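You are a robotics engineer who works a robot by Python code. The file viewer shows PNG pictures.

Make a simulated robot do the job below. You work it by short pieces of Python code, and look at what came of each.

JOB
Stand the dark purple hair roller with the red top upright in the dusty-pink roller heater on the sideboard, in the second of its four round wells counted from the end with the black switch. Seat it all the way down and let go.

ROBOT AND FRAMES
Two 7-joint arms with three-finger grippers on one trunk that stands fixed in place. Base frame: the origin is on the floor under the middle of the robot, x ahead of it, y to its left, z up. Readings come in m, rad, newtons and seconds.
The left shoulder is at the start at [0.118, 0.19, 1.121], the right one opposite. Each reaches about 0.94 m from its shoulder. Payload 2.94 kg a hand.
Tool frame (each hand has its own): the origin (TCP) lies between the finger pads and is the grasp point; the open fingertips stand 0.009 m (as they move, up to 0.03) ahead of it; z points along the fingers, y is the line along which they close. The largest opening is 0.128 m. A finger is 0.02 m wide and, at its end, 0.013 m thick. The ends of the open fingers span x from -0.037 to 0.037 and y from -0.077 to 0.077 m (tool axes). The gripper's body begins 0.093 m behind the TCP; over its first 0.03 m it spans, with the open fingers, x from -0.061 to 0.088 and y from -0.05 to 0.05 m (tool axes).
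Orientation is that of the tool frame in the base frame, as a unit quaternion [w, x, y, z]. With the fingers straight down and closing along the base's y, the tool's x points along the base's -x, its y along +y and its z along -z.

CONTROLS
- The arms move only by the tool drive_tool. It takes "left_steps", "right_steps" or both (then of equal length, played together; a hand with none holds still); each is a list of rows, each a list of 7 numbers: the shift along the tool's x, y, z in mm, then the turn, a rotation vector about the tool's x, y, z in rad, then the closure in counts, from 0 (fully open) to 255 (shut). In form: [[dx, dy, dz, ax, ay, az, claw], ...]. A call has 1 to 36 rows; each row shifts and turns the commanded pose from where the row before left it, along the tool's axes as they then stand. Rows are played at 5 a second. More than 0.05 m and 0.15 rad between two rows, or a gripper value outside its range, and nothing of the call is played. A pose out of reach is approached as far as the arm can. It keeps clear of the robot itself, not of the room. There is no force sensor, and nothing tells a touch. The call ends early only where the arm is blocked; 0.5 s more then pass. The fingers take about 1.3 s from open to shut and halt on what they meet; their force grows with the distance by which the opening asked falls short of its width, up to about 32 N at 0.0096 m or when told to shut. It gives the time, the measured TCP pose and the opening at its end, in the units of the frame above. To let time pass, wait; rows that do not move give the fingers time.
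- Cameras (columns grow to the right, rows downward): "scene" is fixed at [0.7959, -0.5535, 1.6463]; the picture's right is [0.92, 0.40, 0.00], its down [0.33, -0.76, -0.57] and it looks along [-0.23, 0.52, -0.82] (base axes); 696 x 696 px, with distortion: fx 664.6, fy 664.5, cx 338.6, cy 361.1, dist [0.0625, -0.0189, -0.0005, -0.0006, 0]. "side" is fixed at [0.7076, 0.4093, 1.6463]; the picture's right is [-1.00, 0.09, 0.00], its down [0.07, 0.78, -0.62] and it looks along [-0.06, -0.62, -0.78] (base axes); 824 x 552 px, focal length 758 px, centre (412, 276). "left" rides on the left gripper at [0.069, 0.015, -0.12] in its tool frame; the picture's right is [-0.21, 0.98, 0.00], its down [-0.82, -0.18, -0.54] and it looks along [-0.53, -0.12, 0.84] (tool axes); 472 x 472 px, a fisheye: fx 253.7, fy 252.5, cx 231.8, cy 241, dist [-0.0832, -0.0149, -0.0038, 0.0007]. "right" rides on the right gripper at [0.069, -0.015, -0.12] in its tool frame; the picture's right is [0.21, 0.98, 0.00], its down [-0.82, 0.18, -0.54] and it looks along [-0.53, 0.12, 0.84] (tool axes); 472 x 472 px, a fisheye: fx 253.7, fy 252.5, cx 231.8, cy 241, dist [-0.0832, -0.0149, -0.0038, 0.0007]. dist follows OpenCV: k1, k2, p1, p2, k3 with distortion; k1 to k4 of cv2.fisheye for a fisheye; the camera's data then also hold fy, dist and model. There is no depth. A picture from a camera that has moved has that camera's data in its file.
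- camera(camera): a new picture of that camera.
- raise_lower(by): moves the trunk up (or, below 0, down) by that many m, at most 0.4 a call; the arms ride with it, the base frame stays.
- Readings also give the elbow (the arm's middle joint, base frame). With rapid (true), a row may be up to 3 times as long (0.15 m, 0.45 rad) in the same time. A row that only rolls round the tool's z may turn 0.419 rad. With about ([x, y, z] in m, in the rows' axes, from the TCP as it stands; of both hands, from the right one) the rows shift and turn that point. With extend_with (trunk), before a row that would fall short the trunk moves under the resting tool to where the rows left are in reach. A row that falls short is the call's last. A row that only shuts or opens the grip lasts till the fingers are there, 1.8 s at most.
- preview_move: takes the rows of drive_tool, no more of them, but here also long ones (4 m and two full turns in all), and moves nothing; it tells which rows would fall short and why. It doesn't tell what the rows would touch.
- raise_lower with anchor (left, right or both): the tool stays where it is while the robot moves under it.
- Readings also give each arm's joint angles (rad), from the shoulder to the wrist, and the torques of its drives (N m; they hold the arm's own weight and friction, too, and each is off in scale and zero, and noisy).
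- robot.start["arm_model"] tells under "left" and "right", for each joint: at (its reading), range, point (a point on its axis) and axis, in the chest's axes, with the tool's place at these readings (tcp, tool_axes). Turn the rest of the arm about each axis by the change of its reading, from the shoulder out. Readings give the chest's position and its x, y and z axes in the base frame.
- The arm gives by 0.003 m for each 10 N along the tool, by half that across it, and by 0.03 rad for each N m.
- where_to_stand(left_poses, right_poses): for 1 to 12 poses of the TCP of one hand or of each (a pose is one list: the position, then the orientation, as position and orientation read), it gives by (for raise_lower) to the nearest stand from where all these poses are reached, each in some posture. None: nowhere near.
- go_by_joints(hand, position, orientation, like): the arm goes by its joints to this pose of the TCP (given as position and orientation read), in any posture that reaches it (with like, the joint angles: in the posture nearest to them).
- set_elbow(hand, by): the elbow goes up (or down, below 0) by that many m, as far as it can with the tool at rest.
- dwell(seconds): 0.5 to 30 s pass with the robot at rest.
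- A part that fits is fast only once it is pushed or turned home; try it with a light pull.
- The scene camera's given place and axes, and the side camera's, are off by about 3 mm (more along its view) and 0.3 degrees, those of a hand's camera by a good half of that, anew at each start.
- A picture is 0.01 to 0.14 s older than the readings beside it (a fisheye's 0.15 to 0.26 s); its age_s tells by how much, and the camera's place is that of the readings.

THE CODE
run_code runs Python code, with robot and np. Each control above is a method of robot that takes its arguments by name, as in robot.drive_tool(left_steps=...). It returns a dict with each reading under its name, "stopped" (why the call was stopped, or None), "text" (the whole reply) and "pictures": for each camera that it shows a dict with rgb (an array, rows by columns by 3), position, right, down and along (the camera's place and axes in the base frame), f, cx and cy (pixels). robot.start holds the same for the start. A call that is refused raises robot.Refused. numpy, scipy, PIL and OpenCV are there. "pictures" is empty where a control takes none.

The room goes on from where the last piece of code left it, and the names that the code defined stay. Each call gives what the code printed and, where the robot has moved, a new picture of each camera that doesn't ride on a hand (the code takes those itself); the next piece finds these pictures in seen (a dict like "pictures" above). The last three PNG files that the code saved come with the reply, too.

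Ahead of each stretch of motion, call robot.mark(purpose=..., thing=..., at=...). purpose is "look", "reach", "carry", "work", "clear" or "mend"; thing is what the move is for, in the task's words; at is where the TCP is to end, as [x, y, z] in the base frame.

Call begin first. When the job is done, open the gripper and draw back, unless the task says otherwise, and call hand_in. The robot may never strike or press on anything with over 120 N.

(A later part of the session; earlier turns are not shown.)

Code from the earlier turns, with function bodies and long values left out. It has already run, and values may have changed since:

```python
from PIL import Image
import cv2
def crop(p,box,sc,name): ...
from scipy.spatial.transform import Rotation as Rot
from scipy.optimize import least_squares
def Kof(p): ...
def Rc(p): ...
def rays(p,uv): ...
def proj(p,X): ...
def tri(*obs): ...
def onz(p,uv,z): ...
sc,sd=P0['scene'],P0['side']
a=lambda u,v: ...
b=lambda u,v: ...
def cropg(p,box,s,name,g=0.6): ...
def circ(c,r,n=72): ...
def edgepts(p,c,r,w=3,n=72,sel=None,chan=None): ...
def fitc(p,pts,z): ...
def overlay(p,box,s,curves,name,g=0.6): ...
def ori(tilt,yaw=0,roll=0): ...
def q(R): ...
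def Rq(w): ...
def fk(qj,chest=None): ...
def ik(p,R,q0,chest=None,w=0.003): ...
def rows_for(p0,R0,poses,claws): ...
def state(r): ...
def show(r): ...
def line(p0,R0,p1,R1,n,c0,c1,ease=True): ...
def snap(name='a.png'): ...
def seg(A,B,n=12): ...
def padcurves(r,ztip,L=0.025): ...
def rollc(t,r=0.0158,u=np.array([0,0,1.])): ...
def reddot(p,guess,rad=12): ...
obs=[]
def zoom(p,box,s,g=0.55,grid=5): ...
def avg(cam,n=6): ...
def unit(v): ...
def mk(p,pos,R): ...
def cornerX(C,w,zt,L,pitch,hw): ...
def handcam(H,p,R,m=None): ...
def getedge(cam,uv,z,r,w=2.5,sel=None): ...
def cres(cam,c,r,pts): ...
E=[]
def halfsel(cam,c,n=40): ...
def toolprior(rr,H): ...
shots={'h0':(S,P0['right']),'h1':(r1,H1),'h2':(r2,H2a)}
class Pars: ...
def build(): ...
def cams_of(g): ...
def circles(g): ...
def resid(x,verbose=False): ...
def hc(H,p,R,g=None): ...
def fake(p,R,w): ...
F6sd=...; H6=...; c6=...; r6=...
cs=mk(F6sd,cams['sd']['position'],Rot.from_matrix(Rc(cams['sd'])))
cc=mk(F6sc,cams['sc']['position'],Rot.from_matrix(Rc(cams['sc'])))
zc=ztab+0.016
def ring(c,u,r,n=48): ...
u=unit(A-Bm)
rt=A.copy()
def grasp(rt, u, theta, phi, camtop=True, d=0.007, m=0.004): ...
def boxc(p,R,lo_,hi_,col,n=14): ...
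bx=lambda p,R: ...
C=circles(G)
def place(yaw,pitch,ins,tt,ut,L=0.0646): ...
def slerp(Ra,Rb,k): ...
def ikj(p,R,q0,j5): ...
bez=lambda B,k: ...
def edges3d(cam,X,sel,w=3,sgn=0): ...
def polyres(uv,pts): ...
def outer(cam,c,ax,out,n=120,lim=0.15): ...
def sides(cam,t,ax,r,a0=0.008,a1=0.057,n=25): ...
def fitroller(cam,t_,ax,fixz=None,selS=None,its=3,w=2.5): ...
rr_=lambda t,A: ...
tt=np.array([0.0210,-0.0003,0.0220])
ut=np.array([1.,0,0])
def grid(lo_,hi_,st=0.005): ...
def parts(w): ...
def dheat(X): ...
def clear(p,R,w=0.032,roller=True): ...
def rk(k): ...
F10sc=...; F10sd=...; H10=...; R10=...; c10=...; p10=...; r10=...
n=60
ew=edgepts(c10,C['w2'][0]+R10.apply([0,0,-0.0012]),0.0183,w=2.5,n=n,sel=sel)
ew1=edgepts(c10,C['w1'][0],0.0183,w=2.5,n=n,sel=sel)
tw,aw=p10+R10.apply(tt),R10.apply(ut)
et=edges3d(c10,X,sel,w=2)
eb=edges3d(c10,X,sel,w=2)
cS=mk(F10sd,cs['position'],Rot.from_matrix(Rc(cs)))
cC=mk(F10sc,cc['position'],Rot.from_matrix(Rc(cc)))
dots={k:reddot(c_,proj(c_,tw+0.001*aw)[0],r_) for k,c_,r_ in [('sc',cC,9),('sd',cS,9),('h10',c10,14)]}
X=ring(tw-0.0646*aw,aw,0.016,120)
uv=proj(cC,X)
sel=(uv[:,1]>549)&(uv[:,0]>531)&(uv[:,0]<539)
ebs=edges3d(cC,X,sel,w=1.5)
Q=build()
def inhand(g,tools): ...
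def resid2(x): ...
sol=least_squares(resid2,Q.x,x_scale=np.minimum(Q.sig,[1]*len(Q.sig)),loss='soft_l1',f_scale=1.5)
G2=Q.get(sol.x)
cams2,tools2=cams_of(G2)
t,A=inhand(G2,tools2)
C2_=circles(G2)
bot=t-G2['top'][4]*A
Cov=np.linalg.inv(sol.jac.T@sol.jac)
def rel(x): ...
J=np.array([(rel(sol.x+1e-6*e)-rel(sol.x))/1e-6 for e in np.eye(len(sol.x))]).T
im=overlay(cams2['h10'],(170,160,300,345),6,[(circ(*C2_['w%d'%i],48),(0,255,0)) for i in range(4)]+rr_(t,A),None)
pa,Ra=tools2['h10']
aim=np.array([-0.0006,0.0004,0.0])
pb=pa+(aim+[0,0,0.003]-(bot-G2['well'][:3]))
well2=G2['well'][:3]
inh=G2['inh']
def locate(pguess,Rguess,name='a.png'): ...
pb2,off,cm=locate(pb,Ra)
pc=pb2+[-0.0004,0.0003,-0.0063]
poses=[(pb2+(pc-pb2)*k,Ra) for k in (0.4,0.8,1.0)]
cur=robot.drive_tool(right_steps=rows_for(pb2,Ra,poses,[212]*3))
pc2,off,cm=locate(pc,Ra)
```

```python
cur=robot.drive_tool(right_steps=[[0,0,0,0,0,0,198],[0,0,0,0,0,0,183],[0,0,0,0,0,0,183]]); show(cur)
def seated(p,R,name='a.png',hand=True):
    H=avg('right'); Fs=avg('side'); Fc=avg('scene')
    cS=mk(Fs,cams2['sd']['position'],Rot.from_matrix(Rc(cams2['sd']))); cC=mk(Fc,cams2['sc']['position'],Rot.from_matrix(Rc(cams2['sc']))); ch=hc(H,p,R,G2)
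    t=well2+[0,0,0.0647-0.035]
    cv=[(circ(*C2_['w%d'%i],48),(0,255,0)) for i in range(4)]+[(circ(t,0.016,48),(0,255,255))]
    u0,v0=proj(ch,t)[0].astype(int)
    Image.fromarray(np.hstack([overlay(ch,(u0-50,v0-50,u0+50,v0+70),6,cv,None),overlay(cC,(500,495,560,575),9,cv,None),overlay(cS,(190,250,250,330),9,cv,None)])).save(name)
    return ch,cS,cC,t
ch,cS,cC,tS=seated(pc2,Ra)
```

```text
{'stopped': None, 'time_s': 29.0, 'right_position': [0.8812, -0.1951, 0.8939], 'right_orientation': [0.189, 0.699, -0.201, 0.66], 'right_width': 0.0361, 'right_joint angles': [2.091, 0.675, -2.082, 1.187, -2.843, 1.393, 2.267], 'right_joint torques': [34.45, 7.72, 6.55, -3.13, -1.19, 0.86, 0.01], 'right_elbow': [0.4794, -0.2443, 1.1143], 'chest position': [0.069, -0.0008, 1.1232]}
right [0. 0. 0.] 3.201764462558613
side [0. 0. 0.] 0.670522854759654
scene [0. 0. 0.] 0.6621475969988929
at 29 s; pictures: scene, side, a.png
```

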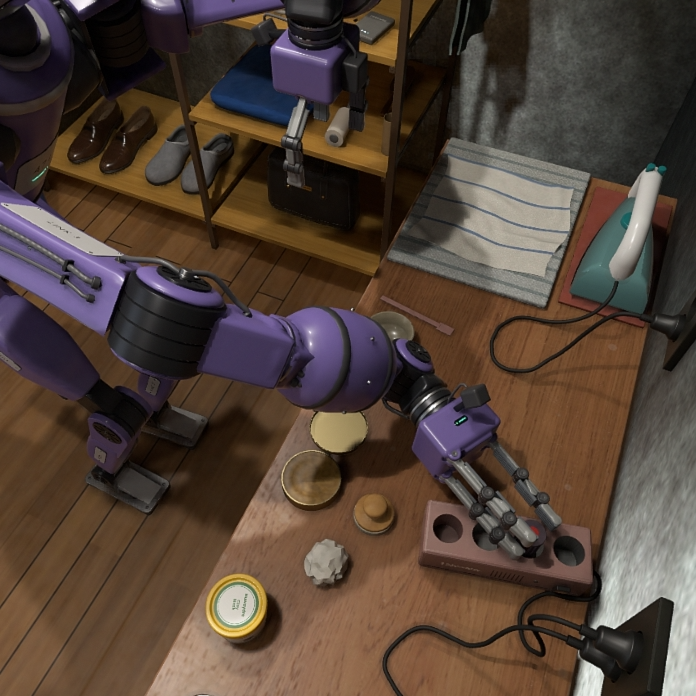

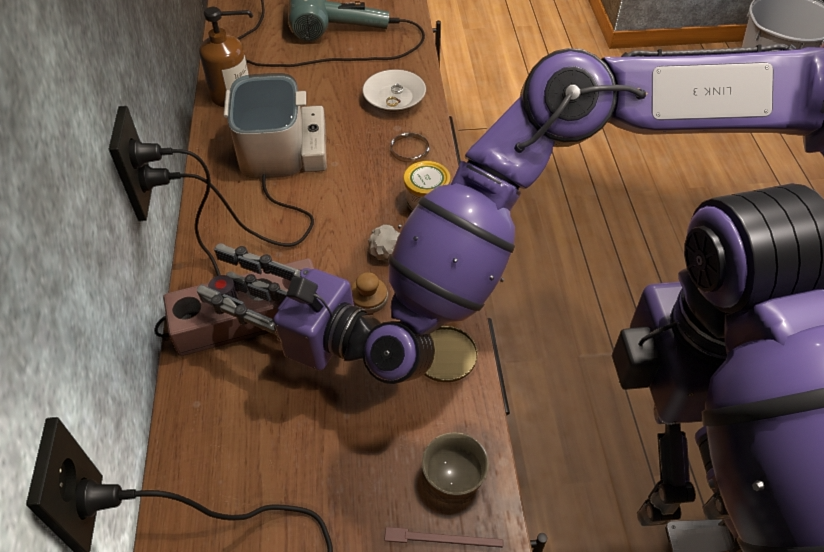

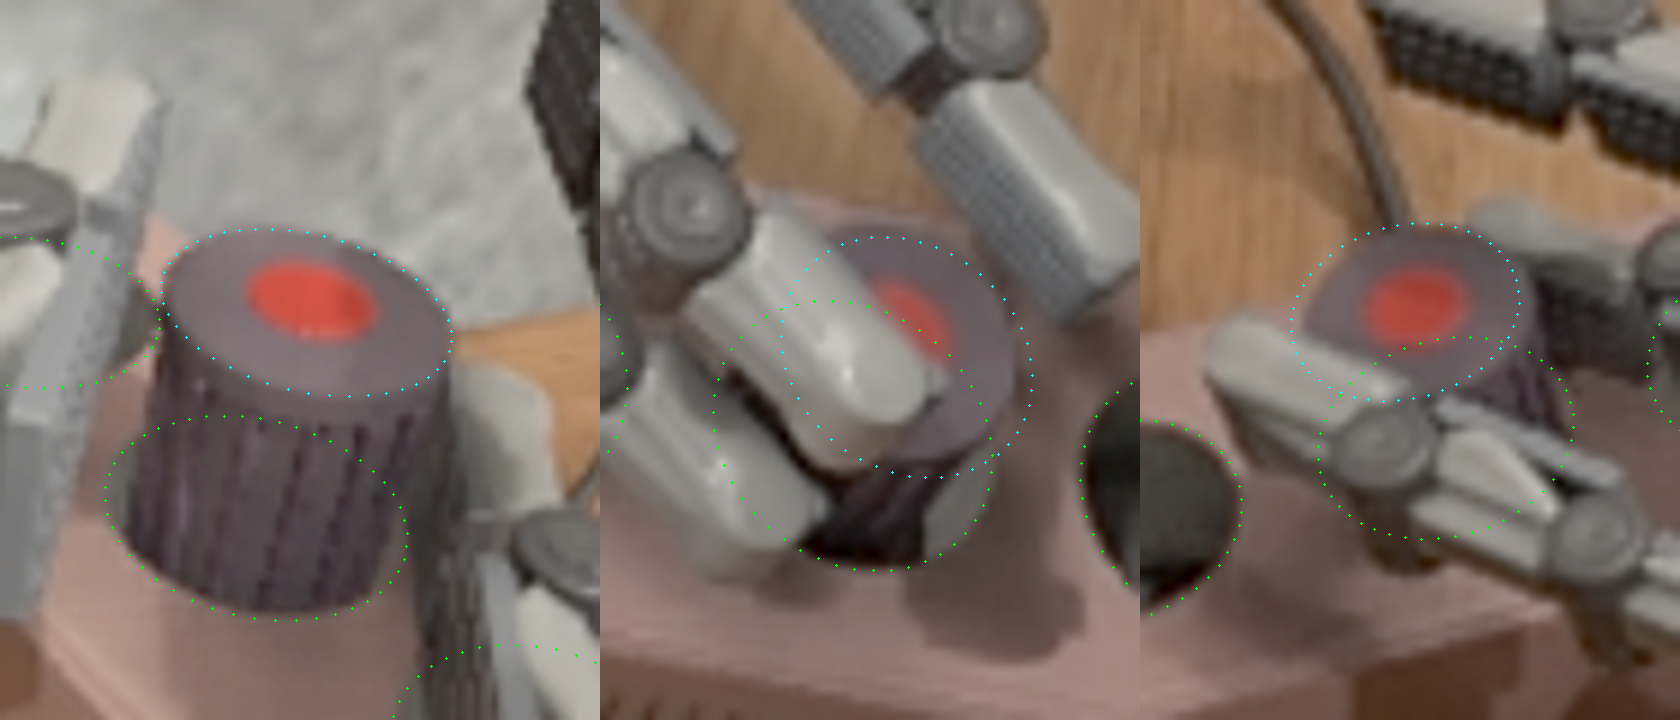

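```python
d1=reddot(ch,proj(ch,tS+[0,0,0.001])[0],14); d2=reddot(cS,proj(cS,tS+[0,0,0.001])[0],9)
Xd,e=tri((ch,d1),(cS,d2)); print(Xd-[0,0,0.0009]-tS,e)
```

```text
[-0.002   0.0014  0.0012] [np.float64(0.00014779117430272984), np.float64(0.00014779117430294532)]
at 29 s; pictures: none, as the robot has not moved
```

```python
zt=Ra.apply([0,0,1.]); back=-unit([zt[0],zt[1],0])
pe=pc2+0.11*back+[0,0,0.10]
robot.mark(purpose='clear',thing='hair roller seated in the heater',at=[float(v) for v in pe])
B=[pc2,pc2+0.01*back+[0,0,0.03],pe-0.05*back-[0,0,0.02],pe]
n=9; s=np.arange(1,n+1)/n; s=0.3*s+0.7*(1-np.cos(np.pi*s))/2
poses=[(pc2+[0,0,0.001],Ra),(pc2+[0,0,0.002],Ra)]+[(bez(B,k),Ra) for k in s]
cl=[150,125,100,70,40,10,0,0,0,0,0]
rows=rows_for(pc2,Ra,poses,cl)
pv=robot.preview_move(right_steps=rows)['text']; print(pv)
if 'every row' in pv:
    cur=robot.drive_tool(right_steps=rows); show(cur)
    ch,cS,cC,tS=seated(*state(cur))
    d1=reddot(cC,proj(cC,tS+[0,0,0.001])[0],9); d2=reddot(cS,proj(cS,tS+[0,0,0.001])[0],9)
    Xd,e=tri((cC,d1),(cS,d2)); print(Xd-[0,0,0.0009]-tS,e)
```

```text
every row is in reach
{'stopped': None, 'time_s': 31.7, 'right_position': [0.7871, -0.1382, 0.9941], 'right_orientation': [0.189, 0.698, -0.2, 0.661], 'right_width': 0.1278, 'right_joint angles': [2.37, 0.763, -2.117, 1.682, -2.684, 1.696, 2.279], 'right_joint torques': [30.63, 5.43, 7.84, -2.54, -1.1, 0.95, -0.08], 'right_elbow': [0.4682, -0.2538, 1.214], 'chest position': [0.0678, -0.0002, 1.1215]}
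right [0. 0. 0.] 4.912430377685975
side [0. 0. 0.] 0.6702518543227228
scene [0. 0. 0.] 0.6616609315780232
[-0.0021  0.0011  0.0011] [np.float64(4.749107067213547e-05), np.float64(4.749107067224951e-05)]
at 32 s; pictures: scene, side, a.png
```

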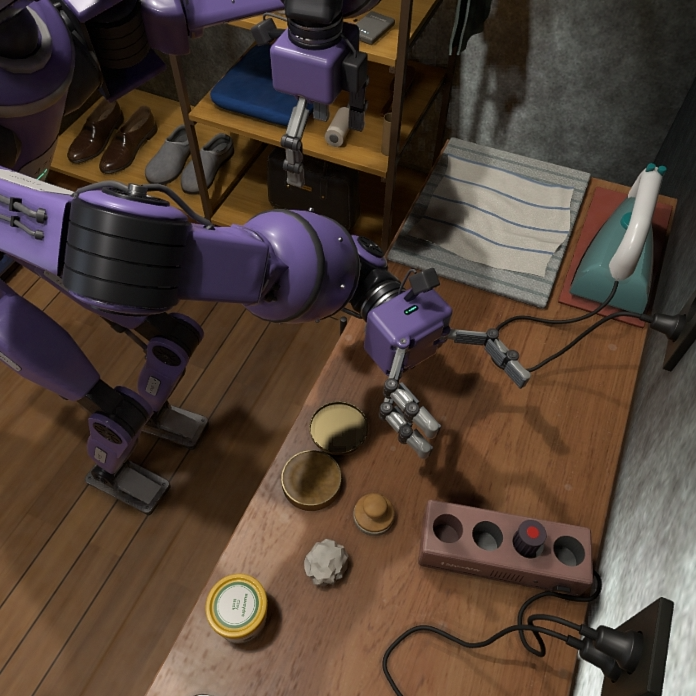

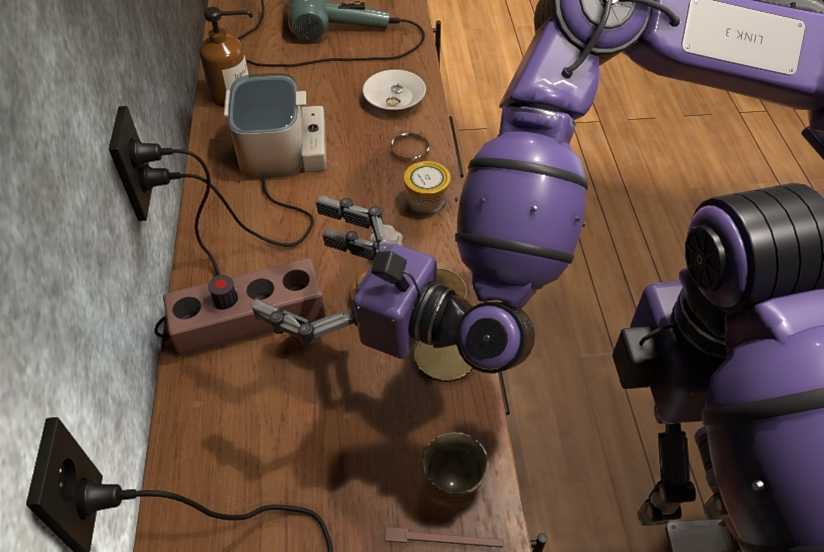

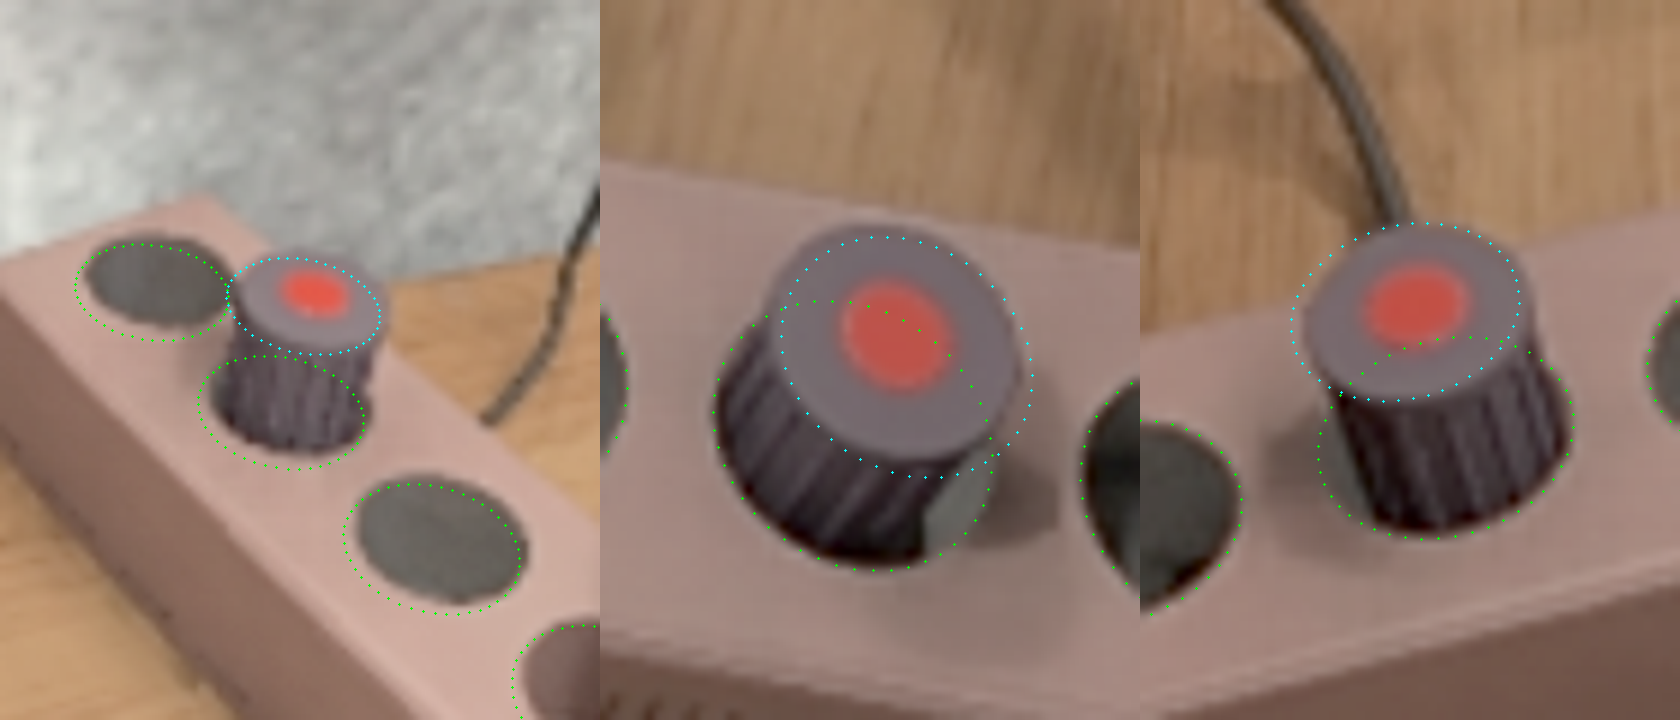

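```python
c6b=cams2['h6']
for i in range(3):
    c=C2_['w%d'%i][0]; X=circ(c-[0,0,0.035],0.0183,120); uv=proj(c6b,X)
    rim=proj(c6b,circ(c,0.0165,120)).astype(np.float32)
    sel=np.array([cv2.pointPolygonTest(rim.reshape(-1,1,2),tuple(map(float,x)),False)>0 for x in uv])
    pts=edges3d(c6b,X,sel,w=1.8)
    s_=least_squares(lambda a:polyres(proj(c6b,circ(c-[0,0,a[0]],0.01835,400)),pts),[0.035],x_scale=0.001,loss='soft_l1',f_scale=0.3); print('hand depth',i,s_.x,len(pts))
for i in range(1,4):
    cam=cams2['sc']; c=C2_['w%d'%i][0]; X=circ(c-[0,0,0.035],0.0183,120); uv=proj(cam,X)
    rim=proj(cam,circ(c,0.016,120)).astype(np.float32)
    sel=np.array([cv2.pointPolygonTest(rim.reshape(-1,1,2),tuple(map(float,x)),False)>0 for x in uv])&(uv[:,0]>proj(cam,c)[0,0]-2)
    pts=edges3d(cam,X,sel,w=1.8)
    s_=least_squares(lambda a:polyres(proj(cam,circ(c-[0,0,a[0]],0.01835,400)),pts),[0.035],x_scale=0.001,loss='soft_l1',f_scale=0.3); print('scene depth',i,s_.x,len(pts))
# dot height when the roller stood on the table, by the same two cameras
Xs,e=tri((cams2['sc'],obs[0][1]),(cams2['sd'],obs[1][1])); print('dot on table',Xs,'dot now',Xd,'rise',Xd[2]-Xs[2],'rim above table',well2[2]-(G2['top'][2]-G2['top'][4]))
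# lying roller length, side camera
cam=mk(F6sd,cams2['sd']['position'],Rot.from_matrix(Rc(cams2['sd'])))
X,sel=outer(cam,rt,u,u); ea=edges3d(cam,X,sel,w=1.8); X,sel=outer(cam,rt-0.0646*u,u,-u); eb_=edges3d(cam,X,sel,w=1.8)
def f(a):
    t=np.array([a[0],a[1],zc]);A=np.array([np.cos(a[2]),np.sin(a[2]),0]); return np.r_[polyres(proj(cam,ring(t,A,0.016,400)),ea),polyres(proj(cam,ring(t-a[3]*A,A,0.016,400)),eb_)]
print('length',least_squares(f,[rt[0],rt[1],0.83,0.0646],x_scale=[.001,.001,.01,.001]).x)
# tilt now
for cam in (cC,cS):
    t=Xd-[0,0,0.0009]; es=[edges3d(cam,X,np.ones(len(X),bool),w=1.5) for X in sides(cam,t,np.array([0,0,1.]),0.0153,0.006,0.022)]
    print([np.round(polyres(proj(cam,X),e_)[[0,len(e_)//2,-1]],2) for X,e_ in zip(sides(cam,t,np.array([0,0,1.]),0.0153,0,0.03,200),es)])
Image.fromarray(np.hstack([np.array(Image.fromarray(p_['rgb']).crop((396,440,696,696)).resize((900,768),Image.BICUBIC)) for p_ in (sc,cC)])).save('a.png')
```

```text
hand depth 0 [0.0342] 63
hand depth 1 [0.0347] 42
hand depth 2 [0.0352] 15
scene depth 1 [0.0351] 24
scene depth 2 [0.035] 23
scene depth 3 [0.035] 23
dot on table [ 0.7132 -0.0359  0.8633] dot now [ 0.8976 -0.206   0.8838] rise 0.020470584259629332 rim above table 0.054467243388520714
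length [ 0.8299 -0.0198  0.8142  0.065 ]
[array([-0.25,  0.13,  0.  ]), array([-1.25, -0.12, -0.5 ])]
[array([ 0.5 , -0.37,  0.12]), array([-0.75, -0.  ,  0.12])]
at 32 s; pictures: a.png
```

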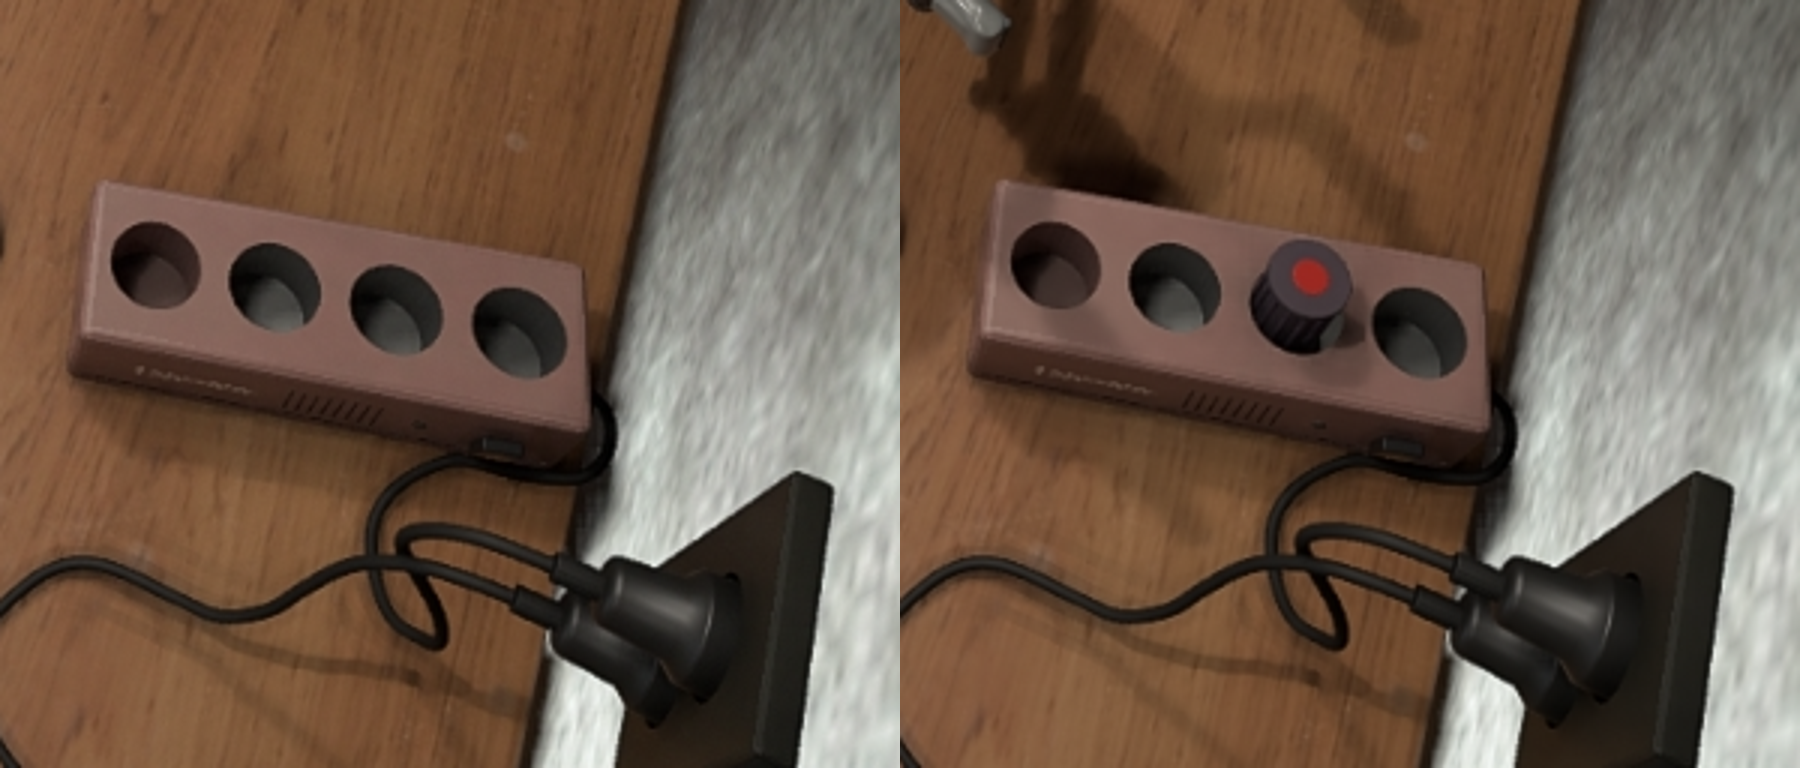

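Request:
hand_in()

```text
Handed in.
```

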